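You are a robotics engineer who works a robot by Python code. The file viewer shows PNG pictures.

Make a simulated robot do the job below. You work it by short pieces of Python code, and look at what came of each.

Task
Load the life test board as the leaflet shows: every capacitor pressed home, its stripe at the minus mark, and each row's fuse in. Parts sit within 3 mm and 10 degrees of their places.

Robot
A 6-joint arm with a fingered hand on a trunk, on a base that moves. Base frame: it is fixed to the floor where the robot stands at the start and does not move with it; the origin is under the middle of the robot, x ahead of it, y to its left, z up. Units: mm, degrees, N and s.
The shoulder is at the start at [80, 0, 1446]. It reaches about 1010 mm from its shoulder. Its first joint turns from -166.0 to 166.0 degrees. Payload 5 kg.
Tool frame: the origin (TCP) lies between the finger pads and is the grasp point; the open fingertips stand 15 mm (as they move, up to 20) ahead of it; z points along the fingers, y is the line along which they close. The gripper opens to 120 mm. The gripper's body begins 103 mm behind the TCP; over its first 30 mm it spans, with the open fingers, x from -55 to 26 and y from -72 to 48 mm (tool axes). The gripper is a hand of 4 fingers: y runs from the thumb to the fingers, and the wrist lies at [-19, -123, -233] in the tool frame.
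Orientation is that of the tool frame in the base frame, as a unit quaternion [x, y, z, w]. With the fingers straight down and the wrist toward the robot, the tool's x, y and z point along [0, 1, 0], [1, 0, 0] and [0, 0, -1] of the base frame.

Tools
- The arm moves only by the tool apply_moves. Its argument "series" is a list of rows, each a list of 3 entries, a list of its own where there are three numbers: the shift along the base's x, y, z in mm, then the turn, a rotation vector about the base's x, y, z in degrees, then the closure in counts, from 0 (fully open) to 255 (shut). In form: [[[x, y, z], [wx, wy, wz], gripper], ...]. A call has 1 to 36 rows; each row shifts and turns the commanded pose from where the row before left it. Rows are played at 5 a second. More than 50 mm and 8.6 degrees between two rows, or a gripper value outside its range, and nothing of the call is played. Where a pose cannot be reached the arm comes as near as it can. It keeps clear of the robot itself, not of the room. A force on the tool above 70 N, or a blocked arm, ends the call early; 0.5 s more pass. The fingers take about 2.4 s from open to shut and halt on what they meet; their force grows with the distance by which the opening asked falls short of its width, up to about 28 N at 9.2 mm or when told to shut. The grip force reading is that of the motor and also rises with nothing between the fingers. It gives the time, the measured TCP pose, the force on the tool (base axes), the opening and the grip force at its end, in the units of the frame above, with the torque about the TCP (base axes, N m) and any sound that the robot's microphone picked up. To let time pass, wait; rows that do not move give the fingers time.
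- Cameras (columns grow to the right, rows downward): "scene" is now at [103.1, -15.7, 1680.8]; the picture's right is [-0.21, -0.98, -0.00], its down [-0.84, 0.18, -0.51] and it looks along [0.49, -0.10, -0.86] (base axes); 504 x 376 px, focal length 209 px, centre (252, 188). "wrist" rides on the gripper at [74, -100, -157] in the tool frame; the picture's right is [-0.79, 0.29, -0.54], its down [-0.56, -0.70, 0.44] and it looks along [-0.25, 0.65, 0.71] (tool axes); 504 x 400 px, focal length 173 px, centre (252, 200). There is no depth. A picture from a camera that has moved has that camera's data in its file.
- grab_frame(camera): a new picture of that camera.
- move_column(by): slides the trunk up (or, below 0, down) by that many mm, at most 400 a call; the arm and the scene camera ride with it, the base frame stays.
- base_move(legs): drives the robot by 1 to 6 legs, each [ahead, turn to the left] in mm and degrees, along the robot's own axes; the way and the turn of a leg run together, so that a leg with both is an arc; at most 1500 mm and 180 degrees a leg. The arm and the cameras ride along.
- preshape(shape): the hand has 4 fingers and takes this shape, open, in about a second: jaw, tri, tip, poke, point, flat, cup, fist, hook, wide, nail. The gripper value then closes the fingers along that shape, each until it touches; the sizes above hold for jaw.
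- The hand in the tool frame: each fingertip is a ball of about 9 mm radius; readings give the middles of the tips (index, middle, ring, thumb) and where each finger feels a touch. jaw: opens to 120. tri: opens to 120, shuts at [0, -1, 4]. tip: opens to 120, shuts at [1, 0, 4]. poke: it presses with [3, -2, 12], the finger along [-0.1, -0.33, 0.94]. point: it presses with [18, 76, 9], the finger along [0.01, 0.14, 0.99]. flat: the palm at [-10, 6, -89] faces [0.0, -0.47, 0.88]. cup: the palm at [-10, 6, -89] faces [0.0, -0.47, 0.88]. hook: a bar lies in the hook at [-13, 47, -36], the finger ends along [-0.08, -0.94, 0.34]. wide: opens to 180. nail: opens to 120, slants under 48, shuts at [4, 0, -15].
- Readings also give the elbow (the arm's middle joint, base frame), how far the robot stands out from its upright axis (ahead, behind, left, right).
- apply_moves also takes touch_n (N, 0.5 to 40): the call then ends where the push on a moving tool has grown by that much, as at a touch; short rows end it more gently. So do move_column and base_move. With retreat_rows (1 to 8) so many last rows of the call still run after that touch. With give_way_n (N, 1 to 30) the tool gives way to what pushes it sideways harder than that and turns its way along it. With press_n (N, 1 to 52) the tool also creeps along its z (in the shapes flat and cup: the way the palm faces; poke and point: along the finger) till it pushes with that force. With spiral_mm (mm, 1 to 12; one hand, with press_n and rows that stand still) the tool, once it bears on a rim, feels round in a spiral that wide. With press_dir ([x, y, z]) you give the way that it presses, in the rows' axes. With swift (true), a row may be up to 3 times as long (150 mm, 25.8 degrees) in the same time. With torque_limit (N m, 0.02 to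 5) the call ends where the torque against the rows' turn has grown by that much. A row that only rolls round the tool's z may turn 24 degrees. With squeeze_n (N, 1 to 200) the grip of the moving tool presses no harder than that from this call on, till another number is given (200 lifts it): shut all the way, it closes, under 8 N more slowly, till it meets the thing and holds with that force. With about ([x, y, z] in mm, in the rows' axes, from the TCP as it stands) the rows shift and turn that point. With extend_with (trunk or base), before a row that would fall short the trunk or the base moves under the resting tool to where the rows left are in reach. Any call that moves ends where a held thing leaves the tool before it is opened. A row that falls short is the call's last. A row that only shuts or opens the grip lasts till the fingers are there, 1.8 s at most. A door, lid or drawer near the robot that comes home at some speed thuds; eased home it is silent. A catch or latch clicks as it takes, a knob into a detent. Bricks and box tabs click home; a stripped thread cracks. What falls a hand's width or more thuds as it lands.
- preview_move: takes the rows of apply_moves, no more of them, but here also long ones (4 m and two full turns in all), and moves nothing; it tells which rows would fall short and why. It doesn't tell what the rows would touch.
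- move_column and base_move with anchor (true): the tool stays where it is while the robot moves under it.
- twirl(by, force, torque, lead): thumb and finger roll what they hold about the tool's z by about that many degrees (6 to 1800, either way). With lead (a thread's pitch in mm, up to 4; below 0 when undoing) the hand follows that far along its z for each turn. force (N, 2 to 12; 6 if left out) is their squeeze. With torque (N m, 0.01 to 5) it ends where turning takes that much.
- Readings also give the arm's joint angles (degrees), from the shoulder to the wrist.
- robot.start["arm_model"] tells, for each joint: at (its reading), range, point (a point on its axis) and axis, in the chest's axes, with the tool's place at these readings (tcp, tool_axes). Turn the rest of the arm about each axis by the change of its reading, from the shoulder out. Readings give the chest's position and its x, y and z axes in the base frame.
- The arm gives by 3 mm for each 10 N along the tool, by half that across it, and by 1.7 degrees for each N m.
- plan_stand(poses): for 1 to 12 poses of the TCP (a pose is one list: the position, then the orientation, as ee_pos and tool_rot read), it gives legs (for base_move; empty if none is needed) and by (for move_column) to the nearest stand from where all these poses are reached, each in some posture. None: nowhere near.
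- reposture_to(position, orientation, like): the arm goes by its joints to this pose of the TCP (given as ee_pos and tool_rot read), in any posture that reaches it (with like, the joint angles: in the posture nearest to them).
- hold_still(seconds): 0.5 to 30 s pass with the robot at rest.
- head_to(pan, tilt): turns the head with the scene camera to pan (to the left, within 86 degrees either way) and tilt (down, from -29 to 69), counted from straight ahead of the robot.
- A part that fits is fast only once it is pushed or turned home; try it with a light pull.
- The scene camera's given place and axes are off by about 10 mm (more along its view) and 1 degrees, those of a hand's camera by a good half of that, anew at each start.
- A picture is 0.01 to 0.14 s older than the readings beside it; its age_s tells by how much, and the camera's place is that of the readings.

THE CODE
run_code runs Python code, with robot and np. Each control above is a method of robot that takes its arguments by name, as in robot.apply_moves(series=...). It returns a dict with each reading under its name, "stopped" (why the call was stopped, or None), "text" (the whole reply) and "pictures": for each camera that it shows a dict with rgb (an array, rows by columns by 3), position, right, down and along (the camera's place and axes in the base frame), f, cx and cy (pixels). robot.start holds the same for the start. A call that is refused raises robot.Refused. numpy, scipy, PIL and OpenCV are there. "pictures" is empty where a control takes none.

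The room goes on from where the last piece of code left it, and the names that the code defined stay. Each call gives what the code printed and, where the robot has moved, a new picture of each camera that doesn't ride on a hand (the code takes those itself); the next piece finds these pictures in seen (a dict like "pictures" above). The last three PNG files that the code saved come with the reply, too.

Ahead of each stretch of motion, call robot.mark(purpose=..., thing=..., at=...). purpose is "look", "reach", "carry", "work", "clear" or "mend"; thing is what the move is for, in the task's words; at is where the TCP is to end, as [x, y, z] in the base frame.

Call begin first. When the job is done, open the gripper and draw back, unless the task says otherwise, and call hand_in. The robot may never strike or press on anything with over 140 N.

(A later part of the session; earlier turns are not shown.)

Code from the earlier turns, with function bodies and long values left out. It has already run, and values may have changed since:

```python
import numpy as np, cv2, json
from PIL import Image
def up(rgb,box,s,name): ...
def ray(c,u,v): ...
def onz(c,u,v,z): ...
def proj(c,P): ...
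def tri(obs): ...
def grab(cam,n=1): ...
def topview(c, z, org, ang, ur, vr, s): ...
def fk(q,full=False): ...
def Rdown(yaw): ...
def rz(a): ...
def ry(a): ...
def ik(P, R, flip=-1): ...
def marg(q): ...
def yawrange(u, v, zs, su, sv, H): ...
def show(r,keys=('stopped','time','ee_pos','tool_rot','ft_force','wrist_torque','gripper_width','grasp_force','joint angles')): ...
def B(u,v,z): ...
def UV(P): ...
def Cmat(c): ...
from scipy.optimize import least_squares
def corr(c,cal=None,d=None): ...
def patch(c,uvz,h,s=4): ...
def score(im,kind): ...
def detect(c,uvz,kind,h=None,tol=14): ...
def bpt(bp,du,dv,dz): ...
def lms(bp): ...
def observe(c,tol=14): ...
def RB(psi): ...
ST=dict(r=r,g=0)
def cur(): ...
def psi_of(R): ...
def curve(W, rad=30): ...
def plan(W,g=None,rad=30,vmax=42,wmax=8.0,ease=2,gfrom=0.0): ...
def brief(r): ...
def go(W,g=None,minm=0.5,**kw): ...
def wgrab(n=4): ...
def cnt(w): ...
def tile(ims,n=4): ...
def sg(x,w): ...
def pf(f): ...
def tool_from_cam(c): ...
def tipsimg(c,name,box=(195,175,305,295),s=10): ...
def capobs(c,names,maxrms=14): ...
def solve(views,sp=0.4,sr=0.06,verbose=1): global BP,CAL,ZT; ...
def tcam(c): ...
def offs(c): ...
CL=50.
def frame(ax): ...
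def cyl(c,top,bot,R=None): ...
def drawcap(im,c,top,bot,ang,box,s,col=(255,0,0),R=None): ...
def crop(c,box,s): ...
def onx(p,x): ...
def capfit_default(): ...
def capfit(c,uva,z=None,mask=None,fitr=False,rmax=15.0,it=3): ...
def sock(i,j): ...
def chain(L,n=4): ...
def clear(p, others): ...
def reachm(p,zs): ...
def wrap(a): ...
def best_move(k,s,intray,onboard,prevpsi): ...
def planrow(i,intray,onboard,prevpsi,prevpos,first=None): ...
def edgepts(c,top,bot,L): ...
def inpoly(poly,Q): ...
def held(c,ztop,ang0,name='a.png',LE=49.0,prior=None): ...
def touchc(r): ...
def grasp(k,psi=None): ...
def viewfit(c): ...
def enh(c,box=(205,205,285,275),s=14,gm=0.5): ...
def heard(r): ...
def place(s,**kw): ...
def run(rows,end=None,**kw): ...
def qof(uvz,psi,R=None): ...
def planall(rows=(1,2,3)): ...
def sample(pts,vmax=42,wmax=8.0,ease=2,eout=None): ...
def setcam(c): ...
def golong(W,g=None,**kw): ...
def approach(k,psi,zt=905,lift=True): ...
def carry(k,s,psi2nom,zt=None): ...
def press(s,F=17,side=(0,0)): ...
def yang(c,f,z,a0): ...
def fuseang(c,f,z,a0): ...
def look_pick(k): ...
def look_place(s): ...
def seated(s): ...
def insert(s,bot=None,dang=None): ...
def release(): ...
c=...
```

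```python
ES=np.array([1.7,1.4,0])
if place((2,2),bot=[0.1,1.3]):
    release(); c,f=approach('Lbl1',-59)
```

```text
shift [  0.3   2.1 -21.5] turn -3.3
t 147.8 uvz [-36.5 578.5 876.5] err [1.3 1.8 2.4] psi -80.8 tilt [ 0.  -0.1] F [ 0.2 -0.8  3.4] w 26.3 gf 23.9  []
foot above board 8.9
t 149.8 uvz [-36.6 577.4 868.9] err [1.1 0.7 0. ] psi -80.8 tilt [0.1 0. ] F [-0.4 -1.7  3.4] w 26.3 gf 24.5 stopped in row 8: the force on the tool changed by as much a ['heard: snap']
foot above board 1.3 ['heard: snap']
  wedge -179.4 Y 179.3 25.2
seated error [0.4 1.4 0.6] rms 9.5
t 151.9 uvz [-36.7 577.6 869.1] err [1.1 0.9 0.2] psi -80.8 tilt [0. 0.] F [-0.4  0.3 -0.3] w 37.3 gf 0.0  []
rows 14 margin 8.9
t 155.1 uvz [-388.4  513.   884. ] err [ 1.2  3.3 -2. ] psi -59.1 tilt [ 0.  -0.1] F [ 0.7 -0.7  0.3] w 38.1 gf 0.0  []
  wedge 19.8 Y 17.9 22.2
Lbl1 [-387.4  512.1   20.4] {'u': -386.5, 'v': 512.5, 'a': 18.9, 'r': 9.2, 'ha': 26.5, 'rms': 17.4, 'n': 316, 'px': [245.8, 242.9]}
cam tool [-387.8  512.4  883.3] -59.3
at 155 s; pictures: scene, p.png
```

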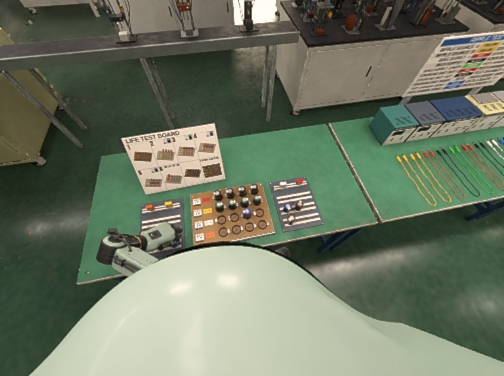

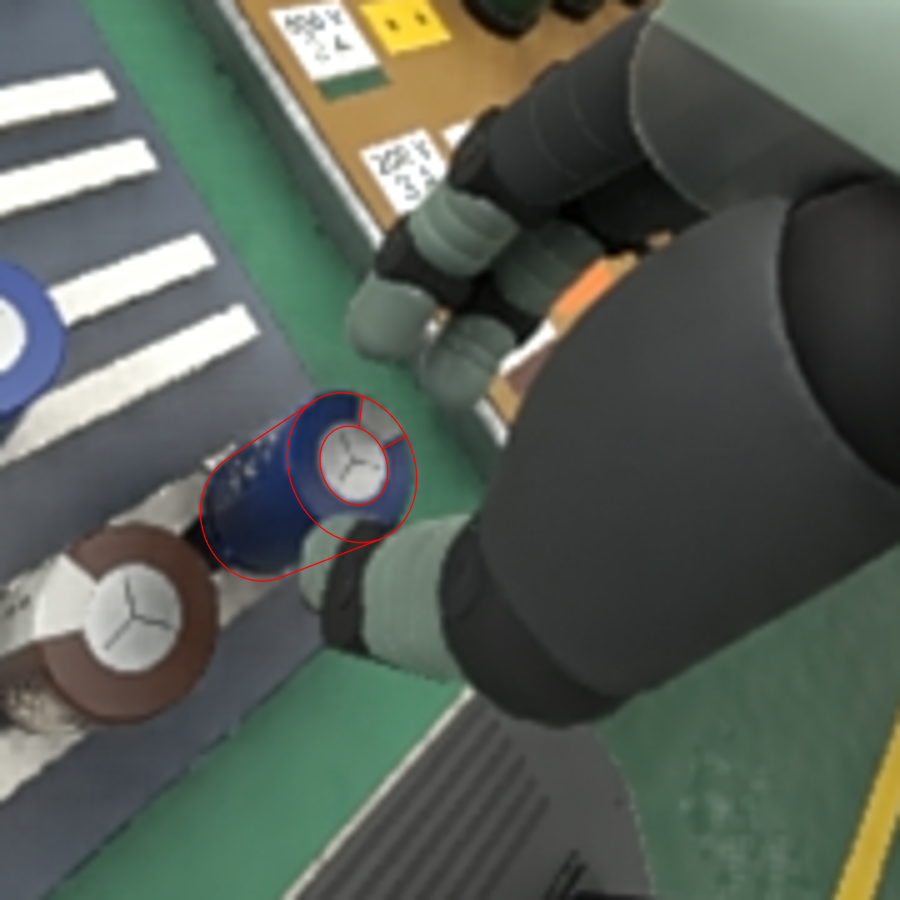

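```python
ST['f']['a']=19.8
if grasp('Lbl1'):
    c,H=carry('Lbl1',(2,0),100)
```

```text
t 156.7 uvz [-387.7  511.1  860. ] err [ 1.5  1.2 -0.2] psi -59.3 tilt [0.1 0.3] F [-0.3  0.4  0.4] w 38.1 gf 0.0  []
t 158.0 uvz [-387.5  510.8  860.5] err [1.6 1.  0.3] psi -59.3 tilt [0.1 0.4] F [-0.2  0.6  0.3] w 27.1 gf 18.6  []
(array([1.2, 1.1]), np.float64(4.5)) ztop -4.688858705131338
rows 25 margin 7.0
t 163.5 uvz [-159.2  578.5  892.8] err [ 1.8 -0.3 -2.3] psi 100.3 tilt [-0.4 -0.2] F [-0.6 -0.1 -0.7] w 26.5 gf 24.0  []
{'top': [1.6, 2.6, -4.7], 'bot': [0.8, 0.4, 45.3], 'ang': 178.5, 'rel': 78.1, 'topw': [-161.4, 577.0, 896.2], 'botw': [-159.7, 578.1, 846.2], 'rms': 7.9, 'sd': [0.2, 0.3]}
  wedge 178.5 Y 179.3 17.2
lm 6 d [ 0.58  0.27 -0.51  0.01 -0.03 -0.02] sock [-159.7  579.2  824.1] touch (array([1. , 1.9]), np.float64(3.4))
at 164 s; pictures: scene, a.png
```

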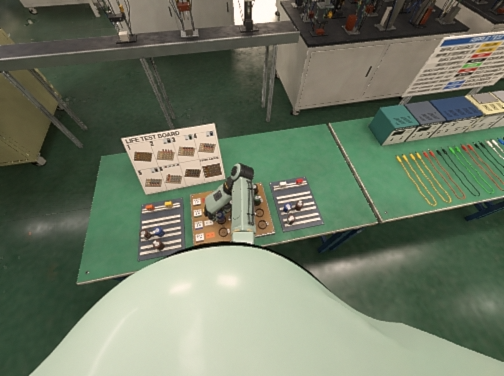

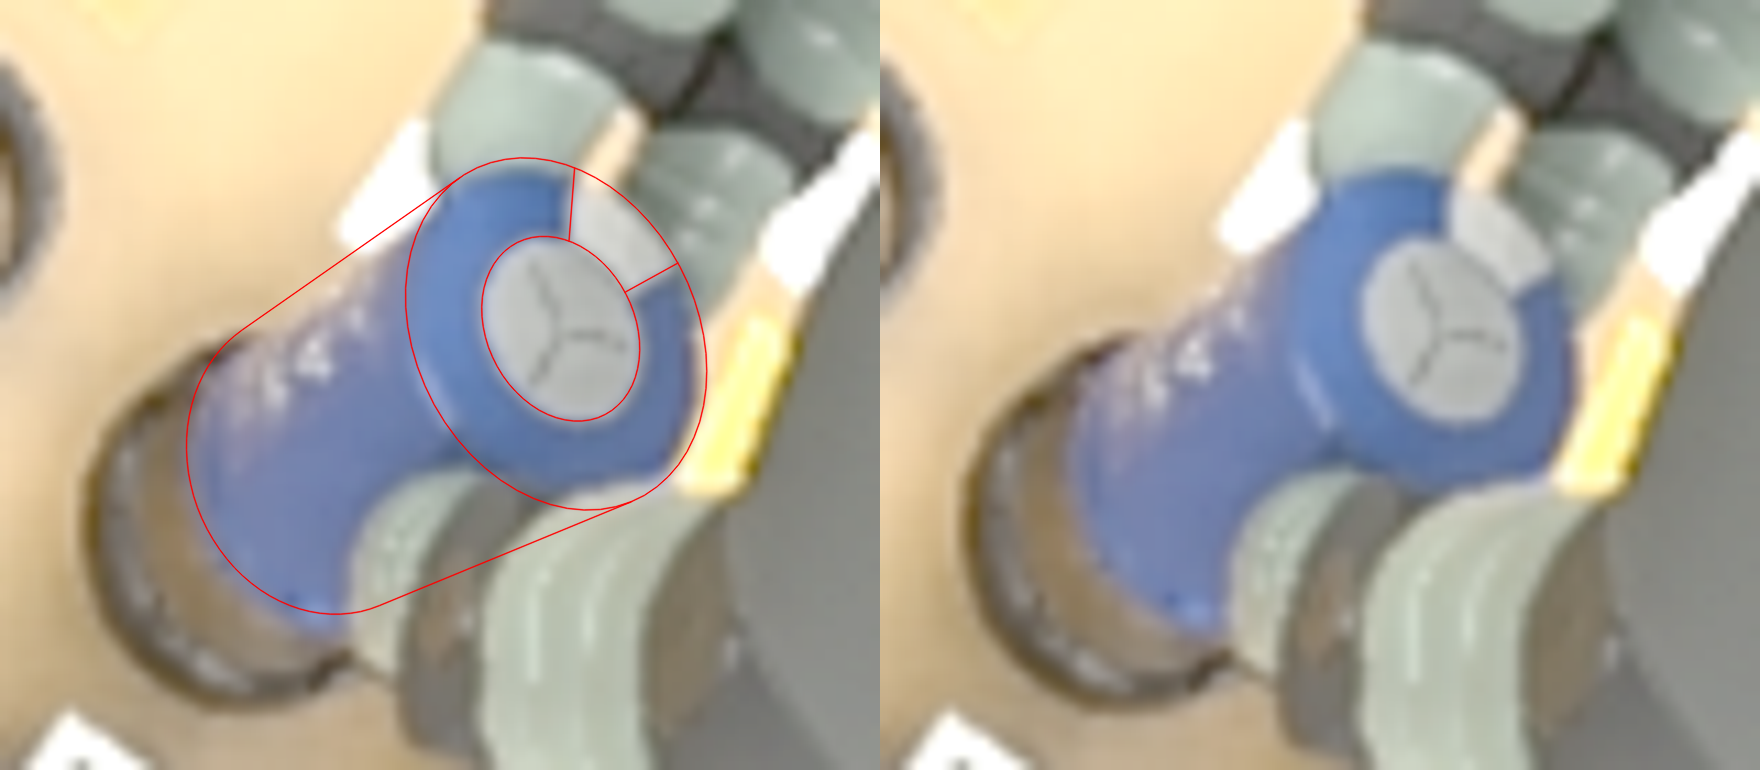

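```python
def place(s,bot=None,**kw):
    H=ST['H']; b=H['top'][:2] if bot is None else np.array(bot)
    if not insert(s,bot=b,**kw): return False
    d=-0.5*UV(cur()[1]@np.array([*(H['top'][:2]-b),0]))
    if not press(s,side=d[:2]): return False
    e=seated(s); return np.hypot(*e[:2])<2.5 and abs(e[2])<6
ES=np.array([1.6,0.8,0])
if place((2,0),bot=[0.9,0.7]):
    release(); c,f=approach('Rbl2',52)
```

```text
shift [  0.2   0.5 -22.2] turn 0.4
t 165.1 uvz [-159.7  579.4  877.5] err [ 1.2  0.1 -1.9] psi 100.8 tilt [ 0.3 -0.3] F [ 0.2  0.3 -0.7] w 25.4 gf 24.1  []
foot above board 6.9
t 167.2 uvz [-158.2  579.9  869.9] err [1.7 0.  0. ] psi 100.9 tilt [-0.3 -0.2] F [-0.2 -0.9  2.1] w 26.3 gf 23.4 stopped in row 8: the force on the tool changed by as much a ['heard: snap']
foot above board -0.7 ['heard: snap']
  wedge 177.6 Y 177.8 16.2
seated error [ 0.2 -0.1 -1.6] rms 7.2
t 168.5 uvz [-159.9  581.2  867. ] err [ 0.   1.4 -2.9] psi 100.9 tilt [-0.2 -0.2] F [-0.7 -0.7  0.3] w 38.7 gf 0.1  []
rows 13 margin 9.0
t 171.5 uvz [164.1 568.2 887.1] err [1.3 0.4 1.1] psi 51.8 tilt [ 0.2 -0.3] F [ 0.4 -0.3  0.1] w 35.8 gf 0.0  []
  wedge -82.9 Y -82.3 27.3
Rbl2 [163.3 568.7 -82.8] {'u': 163.3, 'v': 569.4, 'a': -82.6, 'r': 9.2, 'ha': 26.5, 'rms': 10.1, 'n': 328, 'px': [243.5, 242.6]}
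cam tool [165.1 569.1 886.7] 51.7
at 172 s; pictures: scene, p.png
```

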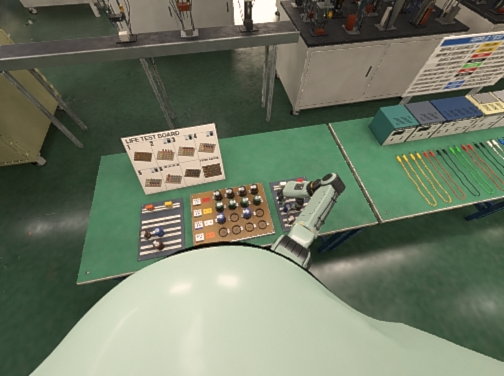

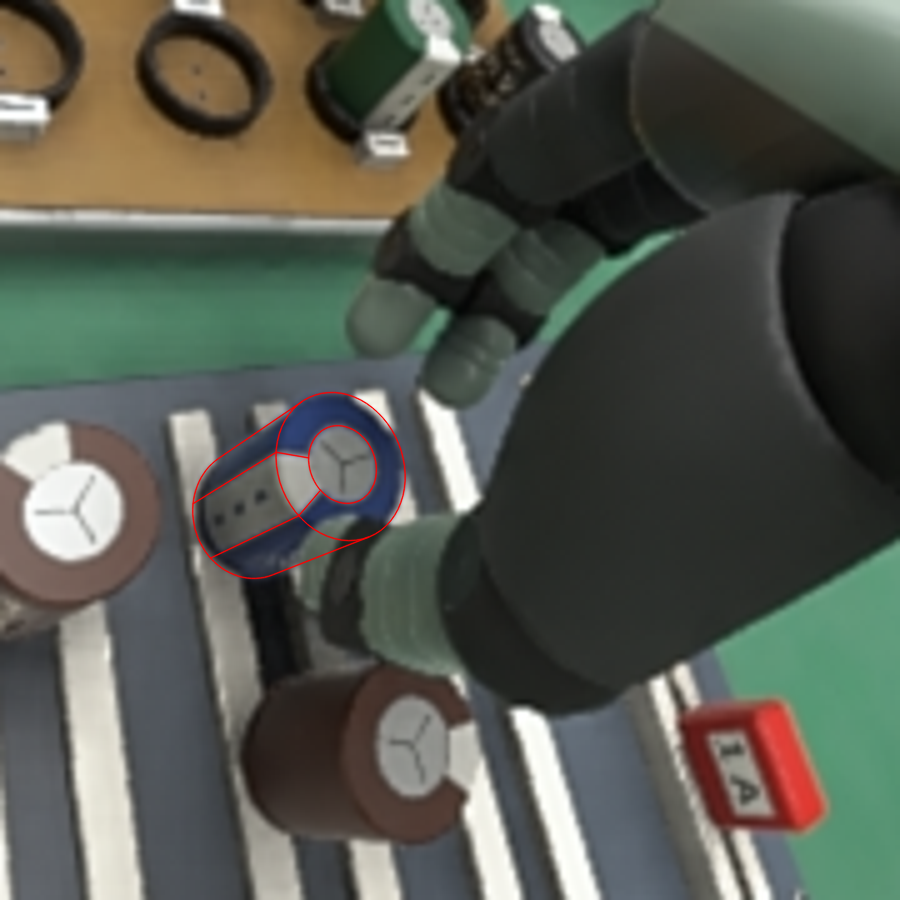

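```python
cRbl2=c
if grasp('Rbl2'):
    c,H=carry('Rbl2',(2,3),-46)
```

```text
t 173.2 uvz [165.  569.6 859. ] err [3.  1.8 2.1] psi 51.8 tilt [-0.2  0.2] F [-0.5  0.6 -0.1] w 35.8 gf 0.0  []
t 174.1 uvz [164.7 569.4 858.9] err [2.7 1.6 2. ] psi 51.8 tilt [-0.2  0.2] F [ 0.2 -0.3 -0.3] w 27.0 gf 17.4  []
(array([2.1, 1.6]), np.float64(4.3)) ztop -5.435505813599548
rows 18 margin 17.4
t 178.0 uvz [ 25.8 573.6 890.8] err [ 1.8 -0.5 -0.2] psi -46.3 tilt [0.3 0. ] F [ 0.4 -0.7 -1.4] w 25.0 gf 24.3  []
{'top': [1.6, 5.0, -5.4], 'bot': [-1.7, 5.7, 44.6], 'ang': -179.9, 'rel': -133.6, 'topw': [28.6, 578.0, 896.2], 'botw': [31.7, 576.1, 846.2], 'rms': 19.0, 'sd': [0.3, 0.4]}
  wedge -179.9 Y 173.8 18.4
lm 11 d [ 0.   -0.36  0.26 -0.03  0.01 -0.03] sock [ 26.5 577.  824.1] touch (array([1.8, 1.7]), np.float64(4.8))
at 178 s; pictures: scene, a.png
```

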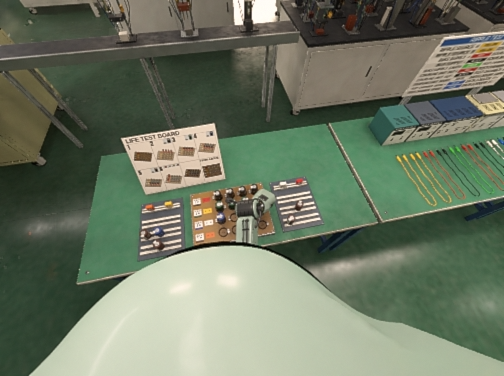

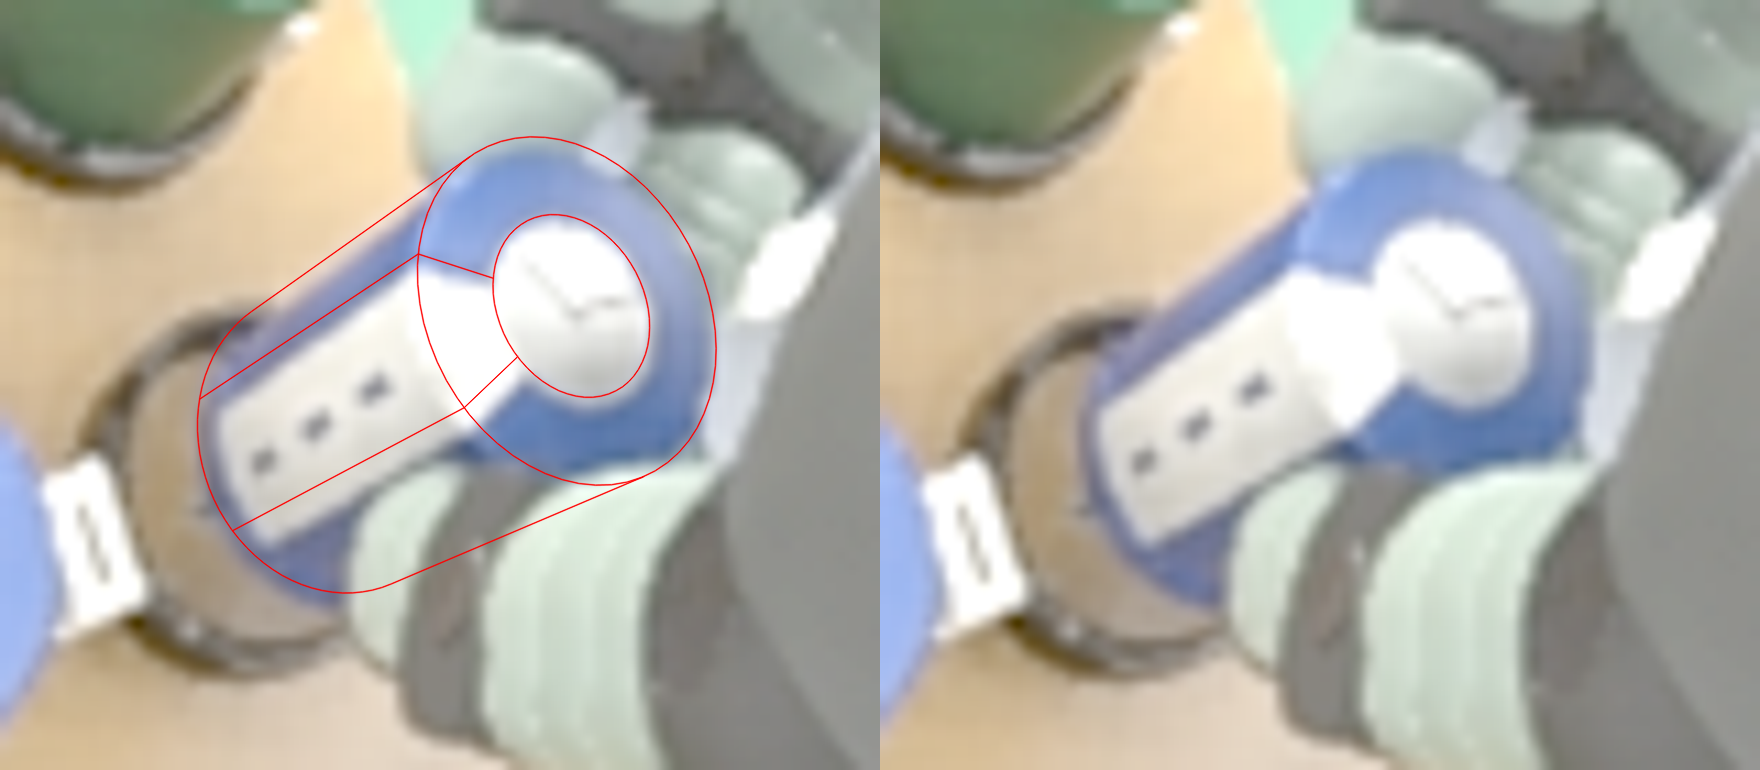

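```python
ES=np.array([1.8,0.8,0]); ST['H']['top'][:2]=[1.6,3.0]
if place((2,3),bot=[1.2,2.4],dang=0):
    release(); c,f=approach('Lbl2',-26)
```

```text
shift [ -0.6   0.2 -22.1] turn 0.0
t 179.6 uvz [ 25.1 574.3 876.4] err [ 1.6 -0.1  1. ] psi -46.3 tilt [-0.3 -0. ] F [-0.8 -0.2 -0.1] w 25.0 gf 24.4  []
foot above board 7.7
t 181.8 uvz [ 25.4 573.9 867.4] err [ 2. -0.  0.] psi -46.1 tilt [-0.2  0.3] F [1.2 1.4 1.2] w 25.4 gf 23.5 stopped in row 9: the force on the tool changed by as much a ['heard: snap']
foot above board -1.3 ['heard: snap']
  wedge -178.9 Y 177.3 31.9
seated error [ 0.2  1.2 -0.1] rms 21.6
t 183.3 uvz [ 24.4 573.6 864.5] err [ 1.1 -0.3 -2.9] psi -46.2 tilt [-0.3 -0. ] F [-0.7 -0.4 -0.8] w 37.2 gf 0.0  []
rows 16 margin 30.1
t 186.9 uvz [-446.7  575.2  887.9] err [1.4 1.6 1.9] psi -26.5 tilt [0.2 0.1] F [-0.4  0.2 -0.3] w 37.2 gf 0.0  []
  wedge -159.5 Y -156.5 14.3
Lbl2 [-446.4  575.5 -160. ] {'u': -445.3, 'v': 575.6, 'a': -158.0, 'r': 9.2, 'ha': 26.5, 'rms': 8.1, 'n': 310, 'px': [244.3, 243.4]}
cam tool [-446.1  574.6  886.2] -26.4
at 187 s; pictures: scene, p.png
```

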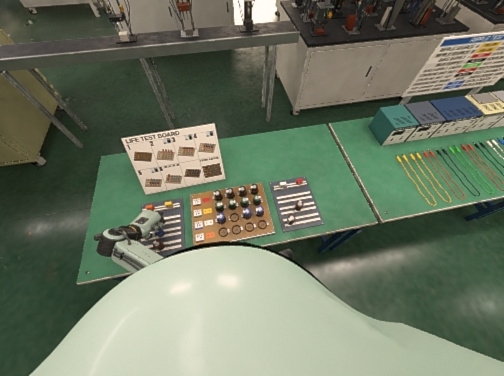

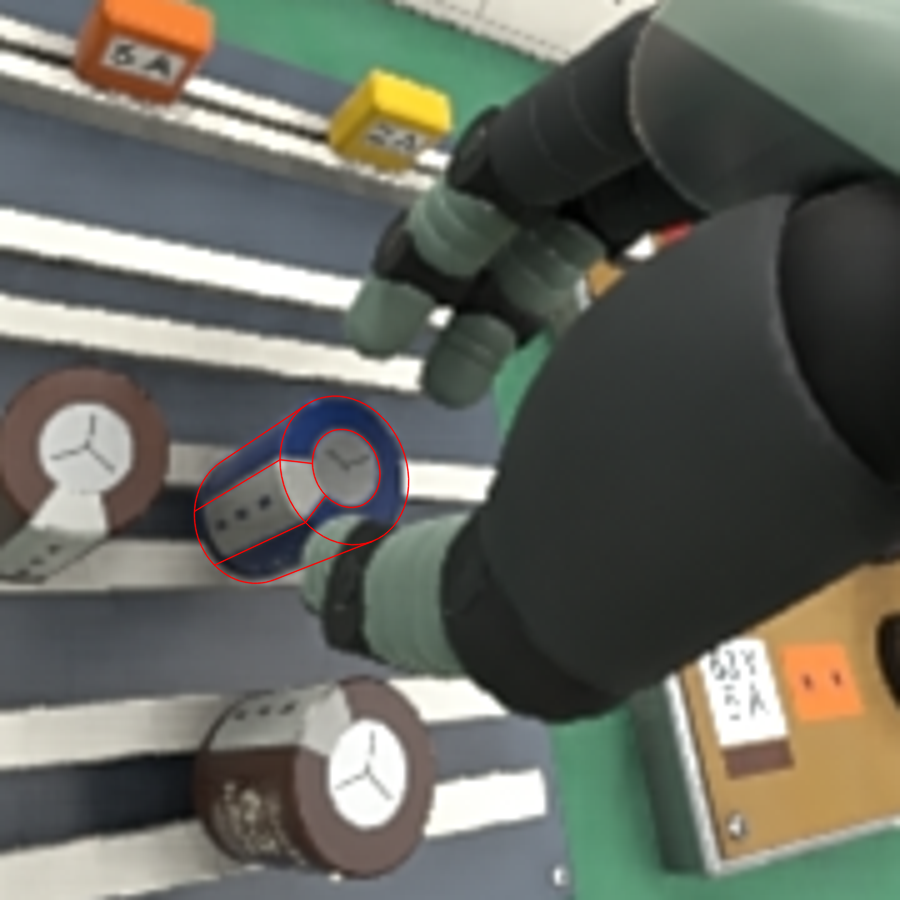

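```python
cLbl2=c; ST['f']['a']=-159.5; ES=np.array([1.6,0.8,0])
if grasp('Lbl2'):
    c,H=carry('Lbl2',(2,1),-47)
```

```text
t 188.5 uvz [-445.3  573.6  858. ] err [ 2.  -0.3  0.6] psi -26.4 tilt [-0.2  0.1] F [-0.7 -0.1 -0.1] w 37.2 gf 0.1  []
t 189.4 uvz [-444.6  572.8  858.8] err [ 2.8 -1.1  1.4] psi -26.4 tilt [-0.2  0.1] F [-0.5 -0.3 -0.1] w 29.2 gf 10.0  []
(array([ 3.2, -0.2]), np.float64(4.7)) ztop -7.761985864599865
rows 15 margin 25.7
t 192.9 uvz [-98.9 577.2 891.7] err [0.9 0.7 2.5] psi -47.4 tilt [-0.1  0.4] F [-0.3  0.2 -0.6] w 24.6 gf 16.5  []
{'top': [5.6, 0.7, -7.7], 'bot': [5.1, 0.1, 42.3], 'ang': -179.8, 'rel': -132.2, 'topw': [-102.0, 581.3, 898.7], 'botw': [-102.1, 580.8, 848.7], 'rms': 16.8, 'sd': [0.4, 0.3]}
  wedge -179.8 Y -179.7 25.5
lm 8 d [ 0.    0.78  0.32  0.04 -0.01  0.04] sock [-97.6 578.5 824.1] touch (array([2.4, 0.9]), np.float64(4.6))
at 193 s; pictures: scene, a.png
```

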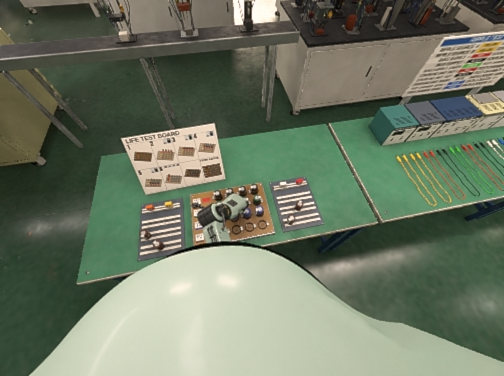

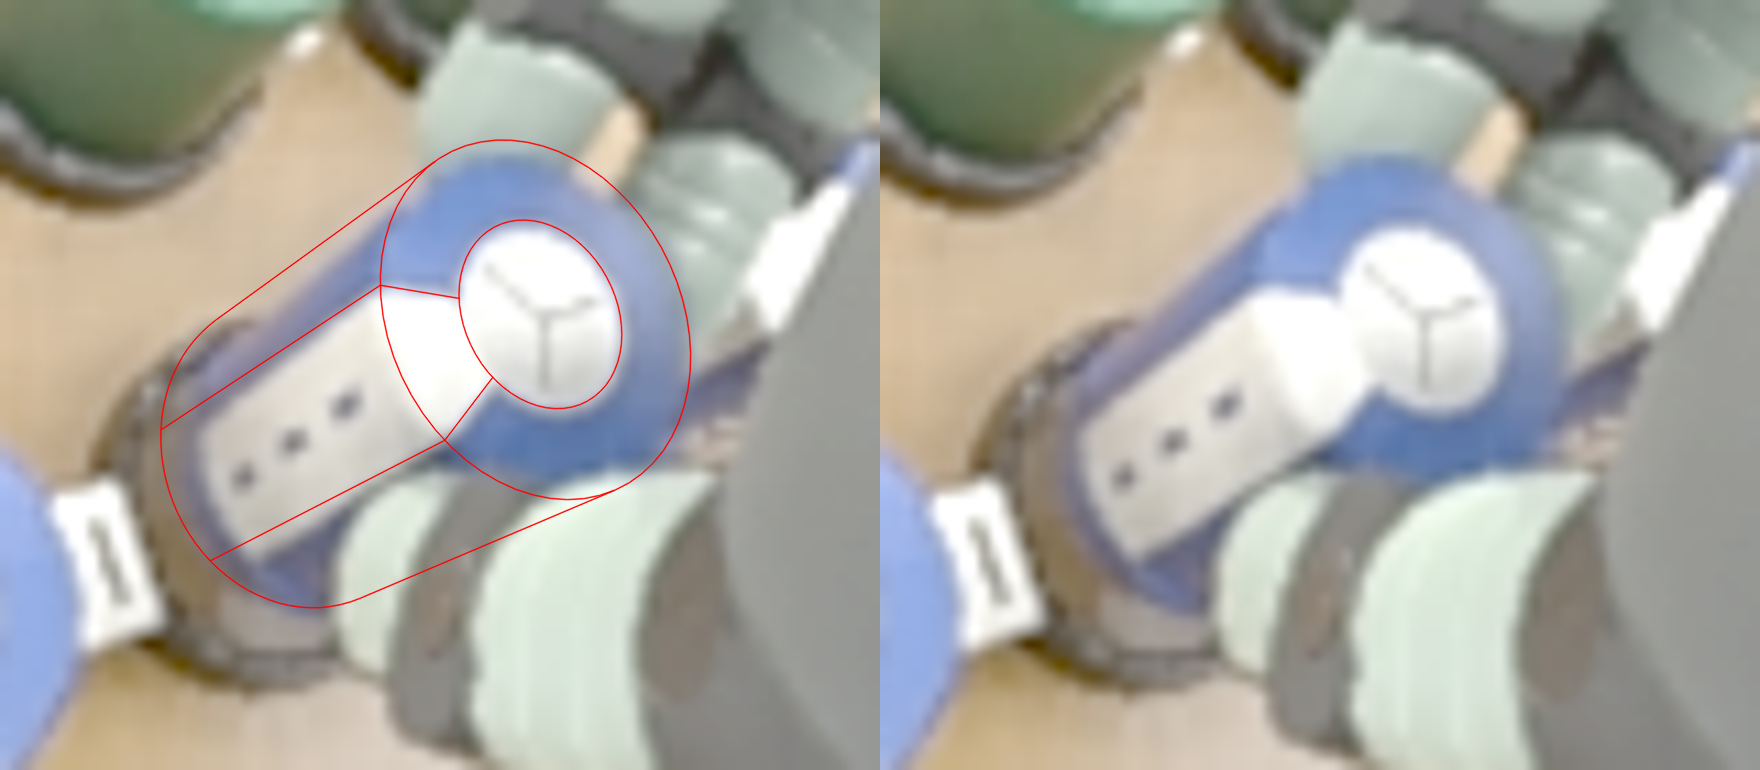

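```python
def footfit(pts,c=None,H=None,top=None):
    c=c or ST['c'];H=H or ST['H']; cc=corr(c);P,R=tcam(c); tp=P+R@(H['top'] if top is None else np.array(top)); E=np.array(pts)/11+[205,205]
    def res(x):
        b=P+R@np.array([x[0],x[1],H['top'][2]+CL]); pt,a0,h=cyl(cc,tp,b,17.3); bb=b+(tp-b)*(1/50)
        t=np.linspace(0,1,80)[:,None]; C=np.vstack([pt(tp,a0-h)*(1-t)+pt(bb,a0-h)*t,pt(bb,np.linspace(a0-h,a0+h,200)),pt(tp,a0+h)*t+pt(bb,a0+h)*(1-t)]); Q=proj(cc,C)
        out=[]
        for e in E:
            i=np.clip(np.linalg.norm(Q-e,axis=1).argmin(),2,len(Q)-3); d=Q[i+2]-Q[i-2]; out.append((d[0]*(e-Q[i])[1]-d[1]*(e-Q[i])[0])/np.linalg.norm(d))
        return np.array(out)
    s=least_squares(res,H['top'][:2]); print('foot',s.x.round(1),s.fun.round(1)); return s.x
b=footfit([(378,232),(320,282),(262,328),(200,385),(183,440),(188,500),(215,555),(262,595),(310,614)],top=[5.1,0.3,-7.7])
```

```text
foot [1.8 0.4] [-0.8 -0.7 -0.4  0.3  0.3  0.3  0.2 -0.3 -0.5]
at 193 s; pictures: none, as the robot has not moved
```

```python
ST['H']['top'][:2]=[4.6,0.6]
if place((2,1),bot=[1.5,0.7],dang=-0.5):
    release(); c,f=approach('Lbr2',-48)
```

```text
shift [  1.2   0.1 -24.6] turn -0.5
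t 195.2 uvz [-97.2 577.  874.8] err [1.5 0.5 0. ] psi -47.9 tilt [-0.2  0.3] F [ 0.5 -0.3  1.3] w 25.3 gf 24.3 stopped in row 7: the force on the tool changed by as much a []
foot above board 7.7
at 195 s; pictures: scene
```

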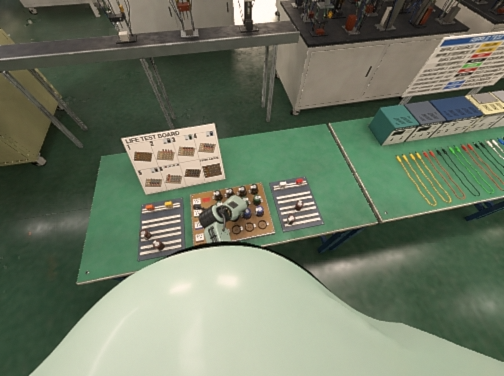

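```python
def check(s):
    c,H=look_place(s); print(ST['r']['touch'],ST['r']['fingertips'],ST['r']['wrist_torque'])
    P,R=tcam(c); box=(205,205,285,275); im=enh(c,box,14); q=sock(*s); drawcap(im,corr(c),B(q[0],q[1],H['topw'][2]),B(q[0],q[1],H['topw'][2]-49),H['ang'],box,14); Image.fromarray(im).save('b.png'); return c,H
c,H=check((2,1))
```

```text
{'top': [5.0, 1.3, -7.7], 'bot': [4.2, 1.3, 42.3], 'ang': 180.0, 'rel': -132.2, 'topw': [-99.7, 581.2, 881.6], 'botw': [-99.3, 580.8, 831.6], 'rms': 15.8, 'sd': [0.3, 0.4]}
  wedge 180.0 Y 178.3 25.4
lm 8 d [ 0.17 -0.11  0.07 -0.01 -0.01 -0.01] sock [-97.6 578.5 824.1] touch (array([3.8, 2. ]), np.float64(3.6))
[[9.6, 18.5, 4.7], [-8.6, 14.1, 3.8], None, [2.3, -15.5, 2.2]] [[11.5, 22.6, 5.3], [-12.0, 20.1, 3.7], [-32.9, -4.1, -77.8], [-0.1, -21.9, 3.1]] [0.01, 0.02, 0.06]
at 195 s; pictures: a.png, b.png
```

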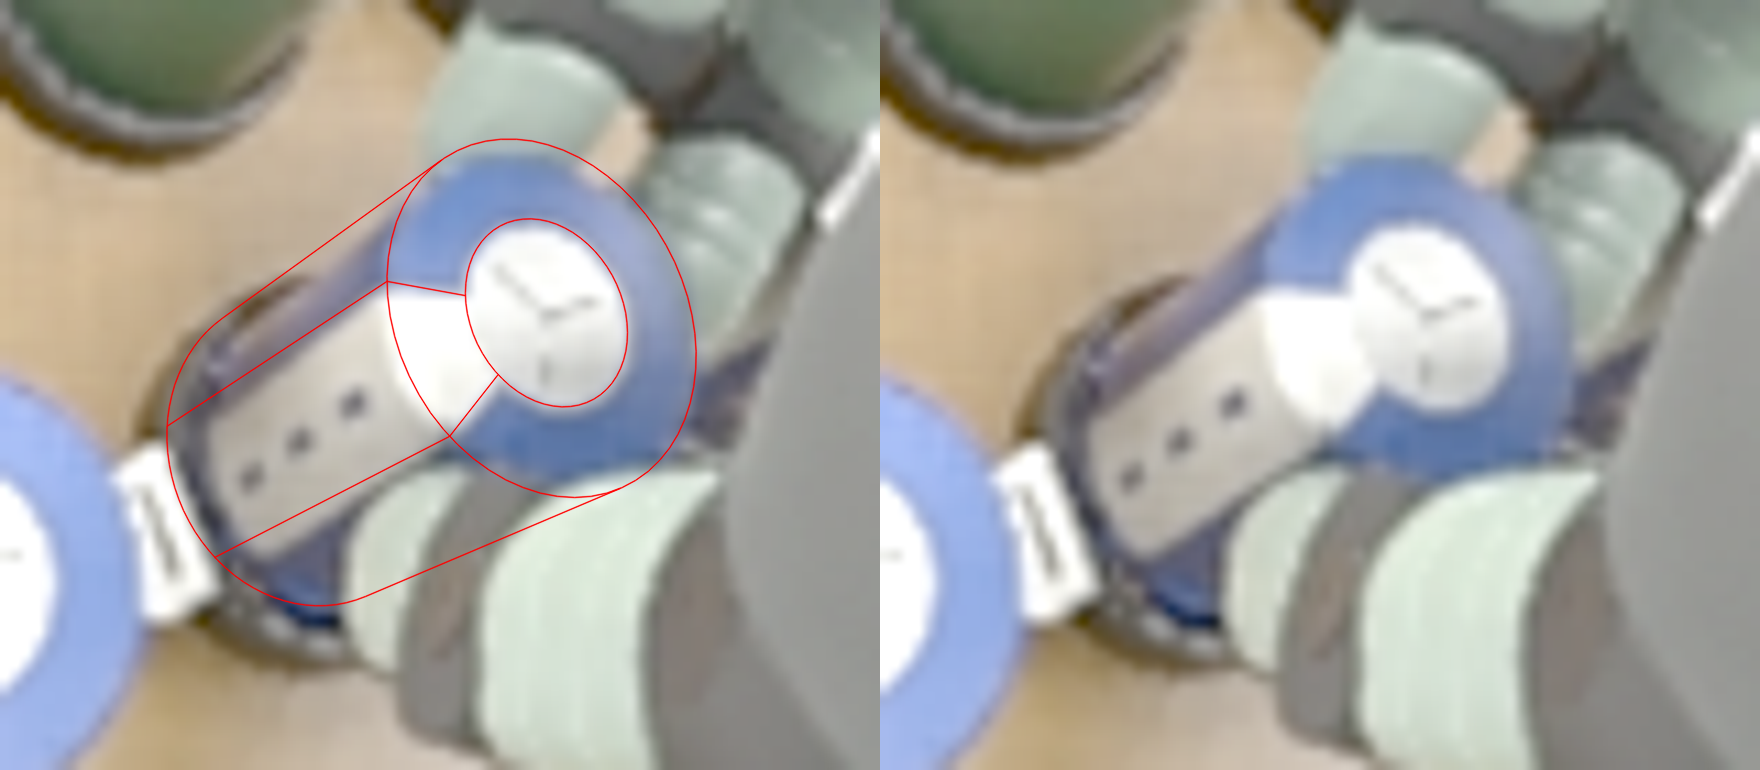

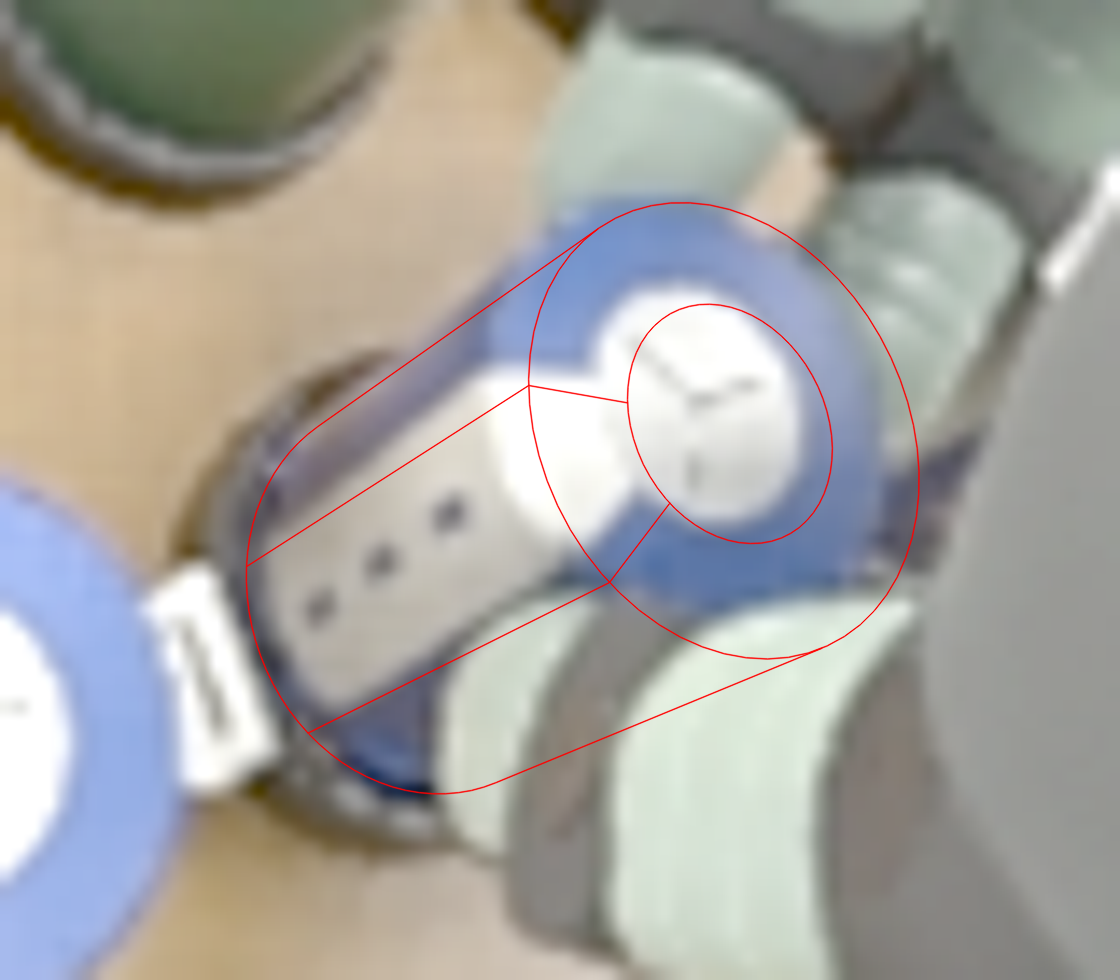

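```python
if press((2,1),side=(1.4,-1.6)):
    e=seated((2,1))
    if np.hypot(*e[:2])<2.5 and abs(e[2])<6:
        release(); c,f=approach('Lbr2',-48)
```

```text
t 197.2 uvz [-95.8 576.7 868.9] err [1.4 1.8 0. ] psi -48.0 tilt [-0.3  0.2] F [-2.9 -0.8  2. ] w 25.2 gf 23.8 stopped in row 7: the force on the tool changed by as much a ['heard: snap']
foot above board 1.7 ['heard: snap']
  wedge -179.4 Y 178.3 23.3
seated error [0.7 1.  0.1] rms 18.8
t 199.5 uvz [-96.  576.9 869. ] err [1.3 1.9 0.1] psi -48.0 tilt [-0.1  0.4] F [ 0.   0.  -0.3] w 37.6 gf 0.0  []
rows 15 margin 18.9
t 202.9 uvz [-507.6  575.5  884.1] err [ 0.3  1.2 -1.9] psi -48.1 tilt [ 0.2 -0. ] F [-0.   0.1 -0.1] w 37.7 gf 0.0  []
  wedge -86.1 Y -99.3 29.6
Lbr2 [-505.9  576.2 -100.3] {'u': -507.6, 'v': 577.2, 'a': -99.3, 'r': 9.2, 'ha': 26.5, 'rms': 17.3, 'n': 350, 'px': [244.4, 241.2]}
cam tool [-508.3  574.4  883.7] -48.1
at 203 s; pictures: scene, p.png
```

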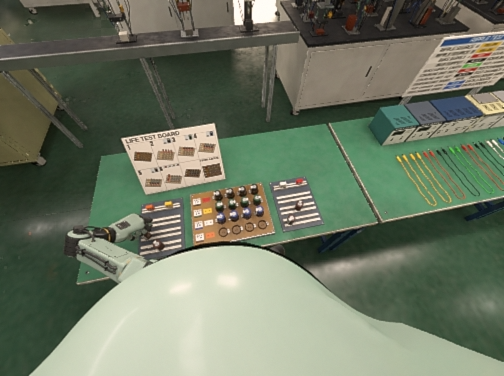

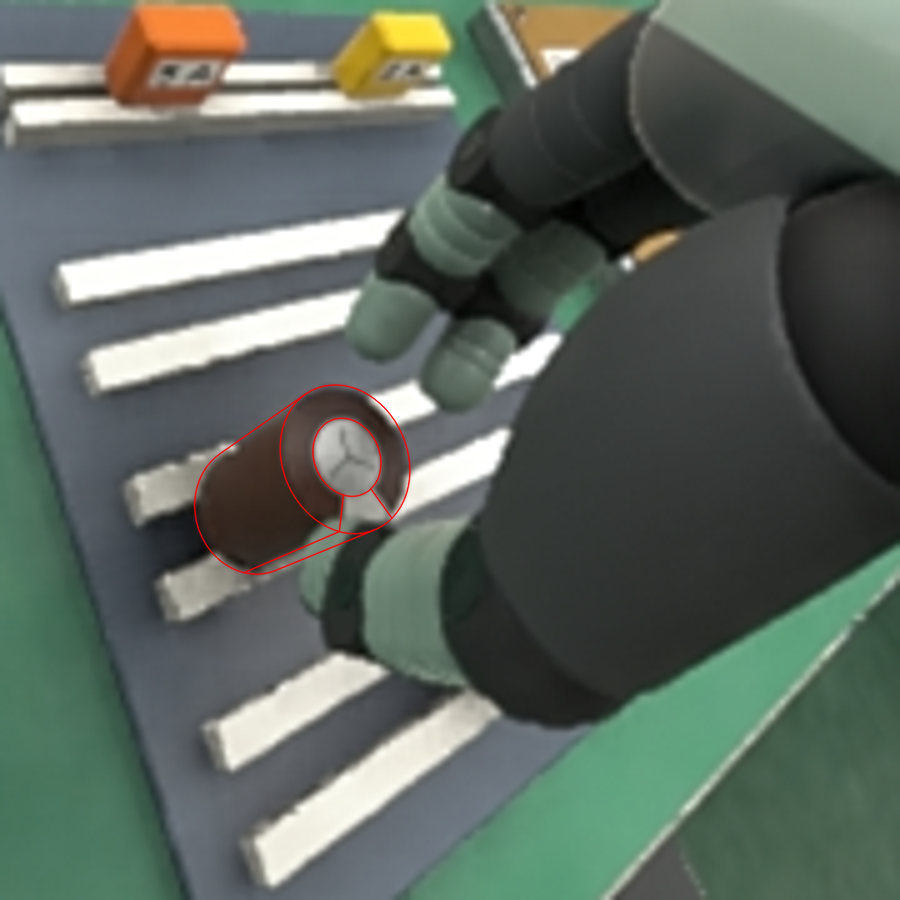

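```python
cLbr2=c; ST['f']['a']=-99.7; ES=np.array([1.3,0.9,0])
if grasp('Lbr2'):
    c,H=carry('Lbr2',(3,0),52)
```

```text
t 204.6 uvz [-506.   578.7  856.9] err [ 2.1  2.5 -2.9] psi -48.1 tilt [ 0.2 -0. ] F [-0.1  0.7 -0.2] w 37.9 gf 0.1  []
t 205.9 uvz [-505.8  578.3  856.8] err [ 2.4  2.1 -3. ] psi -48.1 tilt [ 0.2 -0. ] F [ 0.3 -1.3  0.4] w 27.7 gf 19.1  []
(array([-0.1,  0.5]), np.float64(3.5)) ztop -7.471628409031382
rows 18 margin 17.4
t 210.0 uvz [-157.9  516.2  891.5] err [ 1.3 -1.3 -0.4] psi 51.1 tilt [ 0.5 -0.1] F [-0.1 -1.  -0.4] w 24.9 gf 24.3  []
{'top': [-0.4, 0.8, -7.5], 'bot': [-0.9, 0.2, 42.5], 'ang': 1.0, 'rel': -50.1, 'topw': [-157.3, 518.3, 898.0], 'botw': [-156.2, 518.1, 848.0], 'rms': 7.4, 'sd': [0.4, 0.5]}
  wedge 1.0 Y -1.7 18.5
lm 5 d [ 0.05  0.01  0.58 -0.02 -0.05 -0.03] sock [-160.4  517.2  824.1] touch (array([0.3, 0.3]), np.float64(3.9))
at 210 s; pictures: scene, a.png
```

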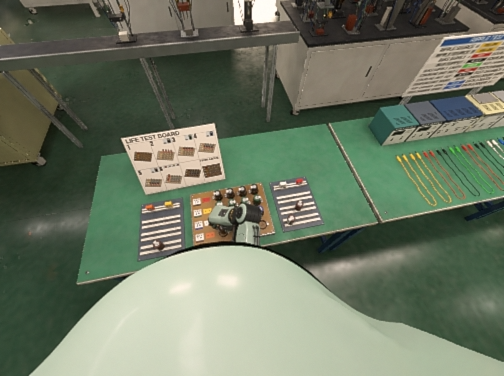

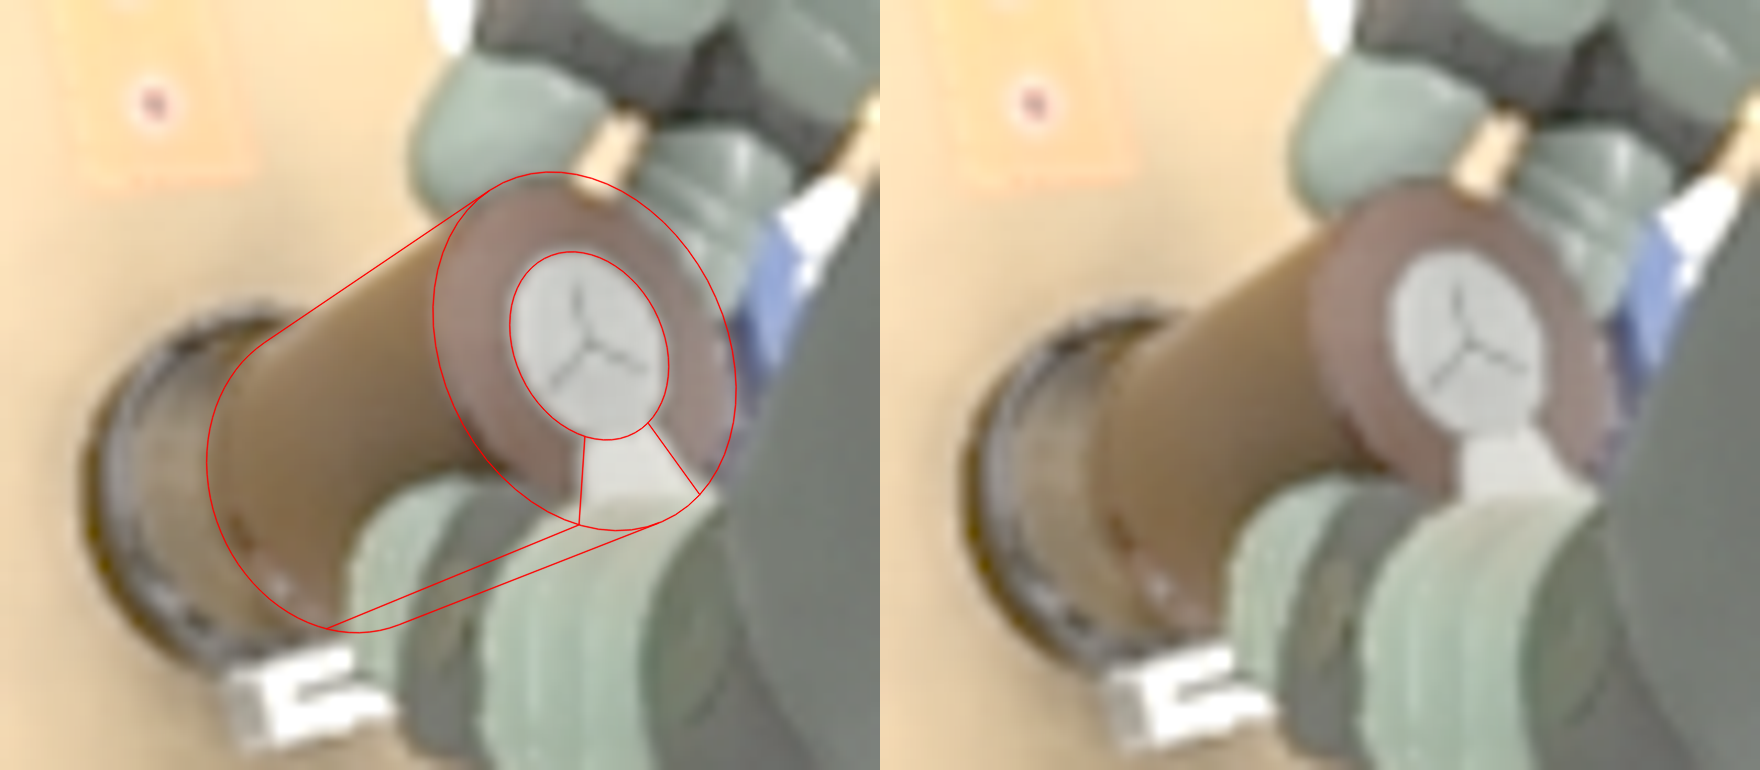

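```python
ES=np.array([1.5,0.2,0])
if place((3,0),bot=[-0.6,0.5]):
    release(); c,f=approach('Lbr1',68)
```

```text
shift [ -3.7  -1.9 -23.9] turn -0.4
t 211.9 uvz [-160.3  516.1  875.2] err [2.6 0.6 0.8] psi 50.6 tilt [-0.1  0.1] F [0.2 1.2 0.3] w 25.0 gf 23.8  []
foot above board 7.6
t 213.8 uvz [-160.5  516.8  867. ] err [2.3 1.3 0. ] psi 50.8 tilt [-0.1  0.1] F [-0.5  0.6  2.6] w 25.1 gf 24.5 stopped in row 7: the force on the tool changed by as much a ['heard: snap']
foot above board -0.6 ['heard: snap']
  wedge 0.8 Y -1.7 16.5
seated error [0.6 0.1 0.2] rms 7.3
t 215.3 uvz [-162.6  516.9  866.8] err [ 0.1  1.3 -0.2] psi 50.7 tilt [-0.1  0.1] F [ 0.8  0.9 -0.4] w 37.2 gf 0.1  []
rows 12 margin 34.8
t 218.2 uvz [-444.2  513.2  885.3] err [ 3.1 -0.7 -0.7] psi 68.1 tilt [-0.1 -0.1] F [ 0.6 -0.2  0.7] w 37.8 gf 0.0  []
  wedge 131.7 Y 132.6 12.3
Lbr1 [-447.   513.9  132.6] {'u': -446.4, 'v': 513.2, 'a': 132.2, 'r': 9.2, 'ha': 26.5, 'rms': 5.3, 'n': 363, 'px': [245.1, 240.0]}
cam tool [-442.   513.   883.7] 68.2
at 218 s; pictures: scene, p.png
```

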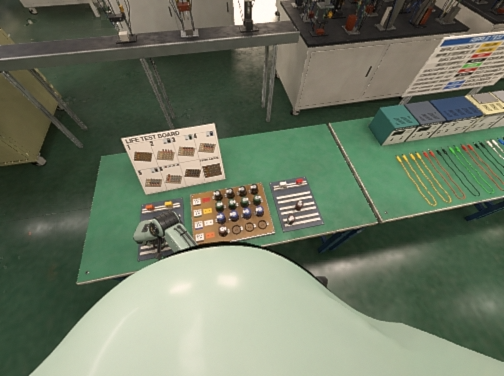

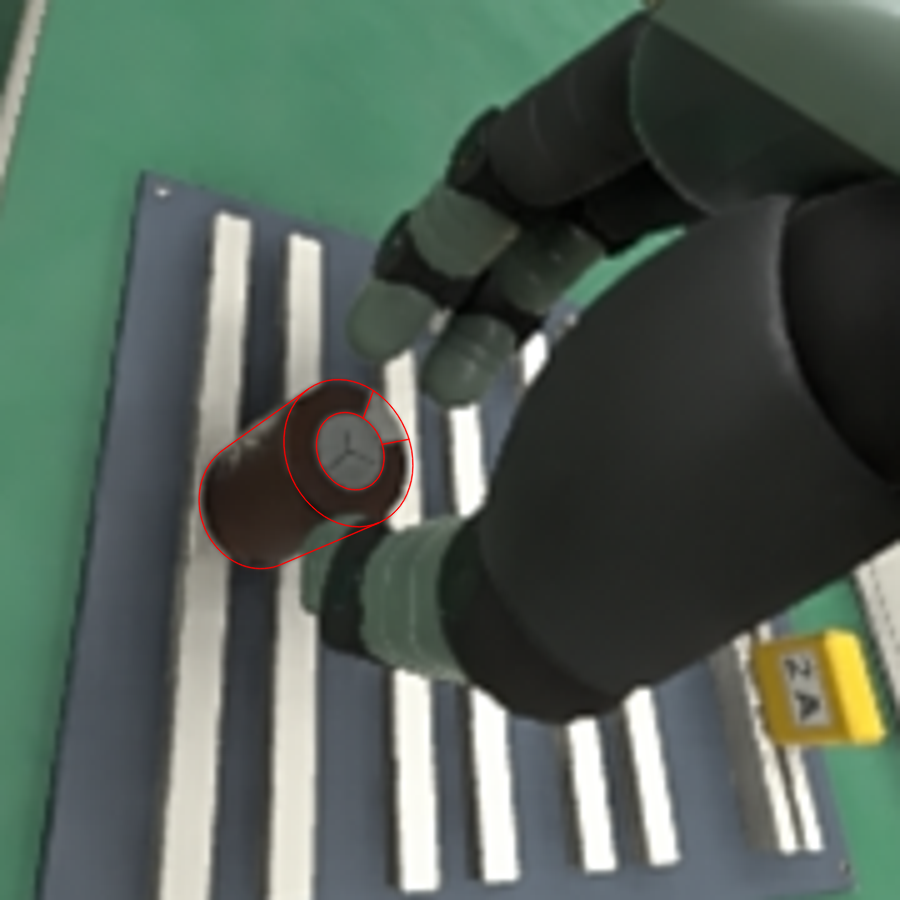

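```python
cLbr1=c; ES=np.array([1.6,0.5,0])
if grasp('Lbr1'):
    c,H=carry('Lbr1',(3,1),-65)
```

```text
t 219.9 uvz [-446.4  515.1  860.4] err [3.3 1.4 0.6] psi 68.1 tilt [-0.1 -0.1] F [-0.6 -0.3 -0.4] w 37.8 gf 0.0  []
t 221.0 uvz [-446.3  515.5  860.5] err [3.4 1.9 0.7] psi 68.1 tilt [-0.1 -0.1] F [ 0.2 -0.3  0.1] w 30.7 gf 15.6  []
(array([0.1, 1.1]), np.float64(4.0)) ztop -5.188706948385629
rows 22 margin 23.4
t 223.9 uvz [-255.7  515.3  936.9] err [-152.4   -0.    42.7] psi -5.2 tilt [0.1 0.1] F [-0.6 -1.1 -0.9] w 26.7 gf 24.0  []
{'top': [1.7, 2.3, -5.2], 'bot': [-0.6, 2.2, 44.8], 'ang': 3.1, 'rel': 8.3, 'topw': [-256.5, 518.0, 941.5], 'botw': [-254.1, 517.7, 891.5], 'rms': 15.8, 'sd': [0.2, 0.2]}
  wedge 3.1 Y -12.2 0.8
lm 2 d [0. 0. 0. 0. 0. 0.] sock [-98.4 516.5 824.1] touch (array([2.1, 1.6]), np.float64(3.8))
at 224 s; pictures: scene, a.png
```

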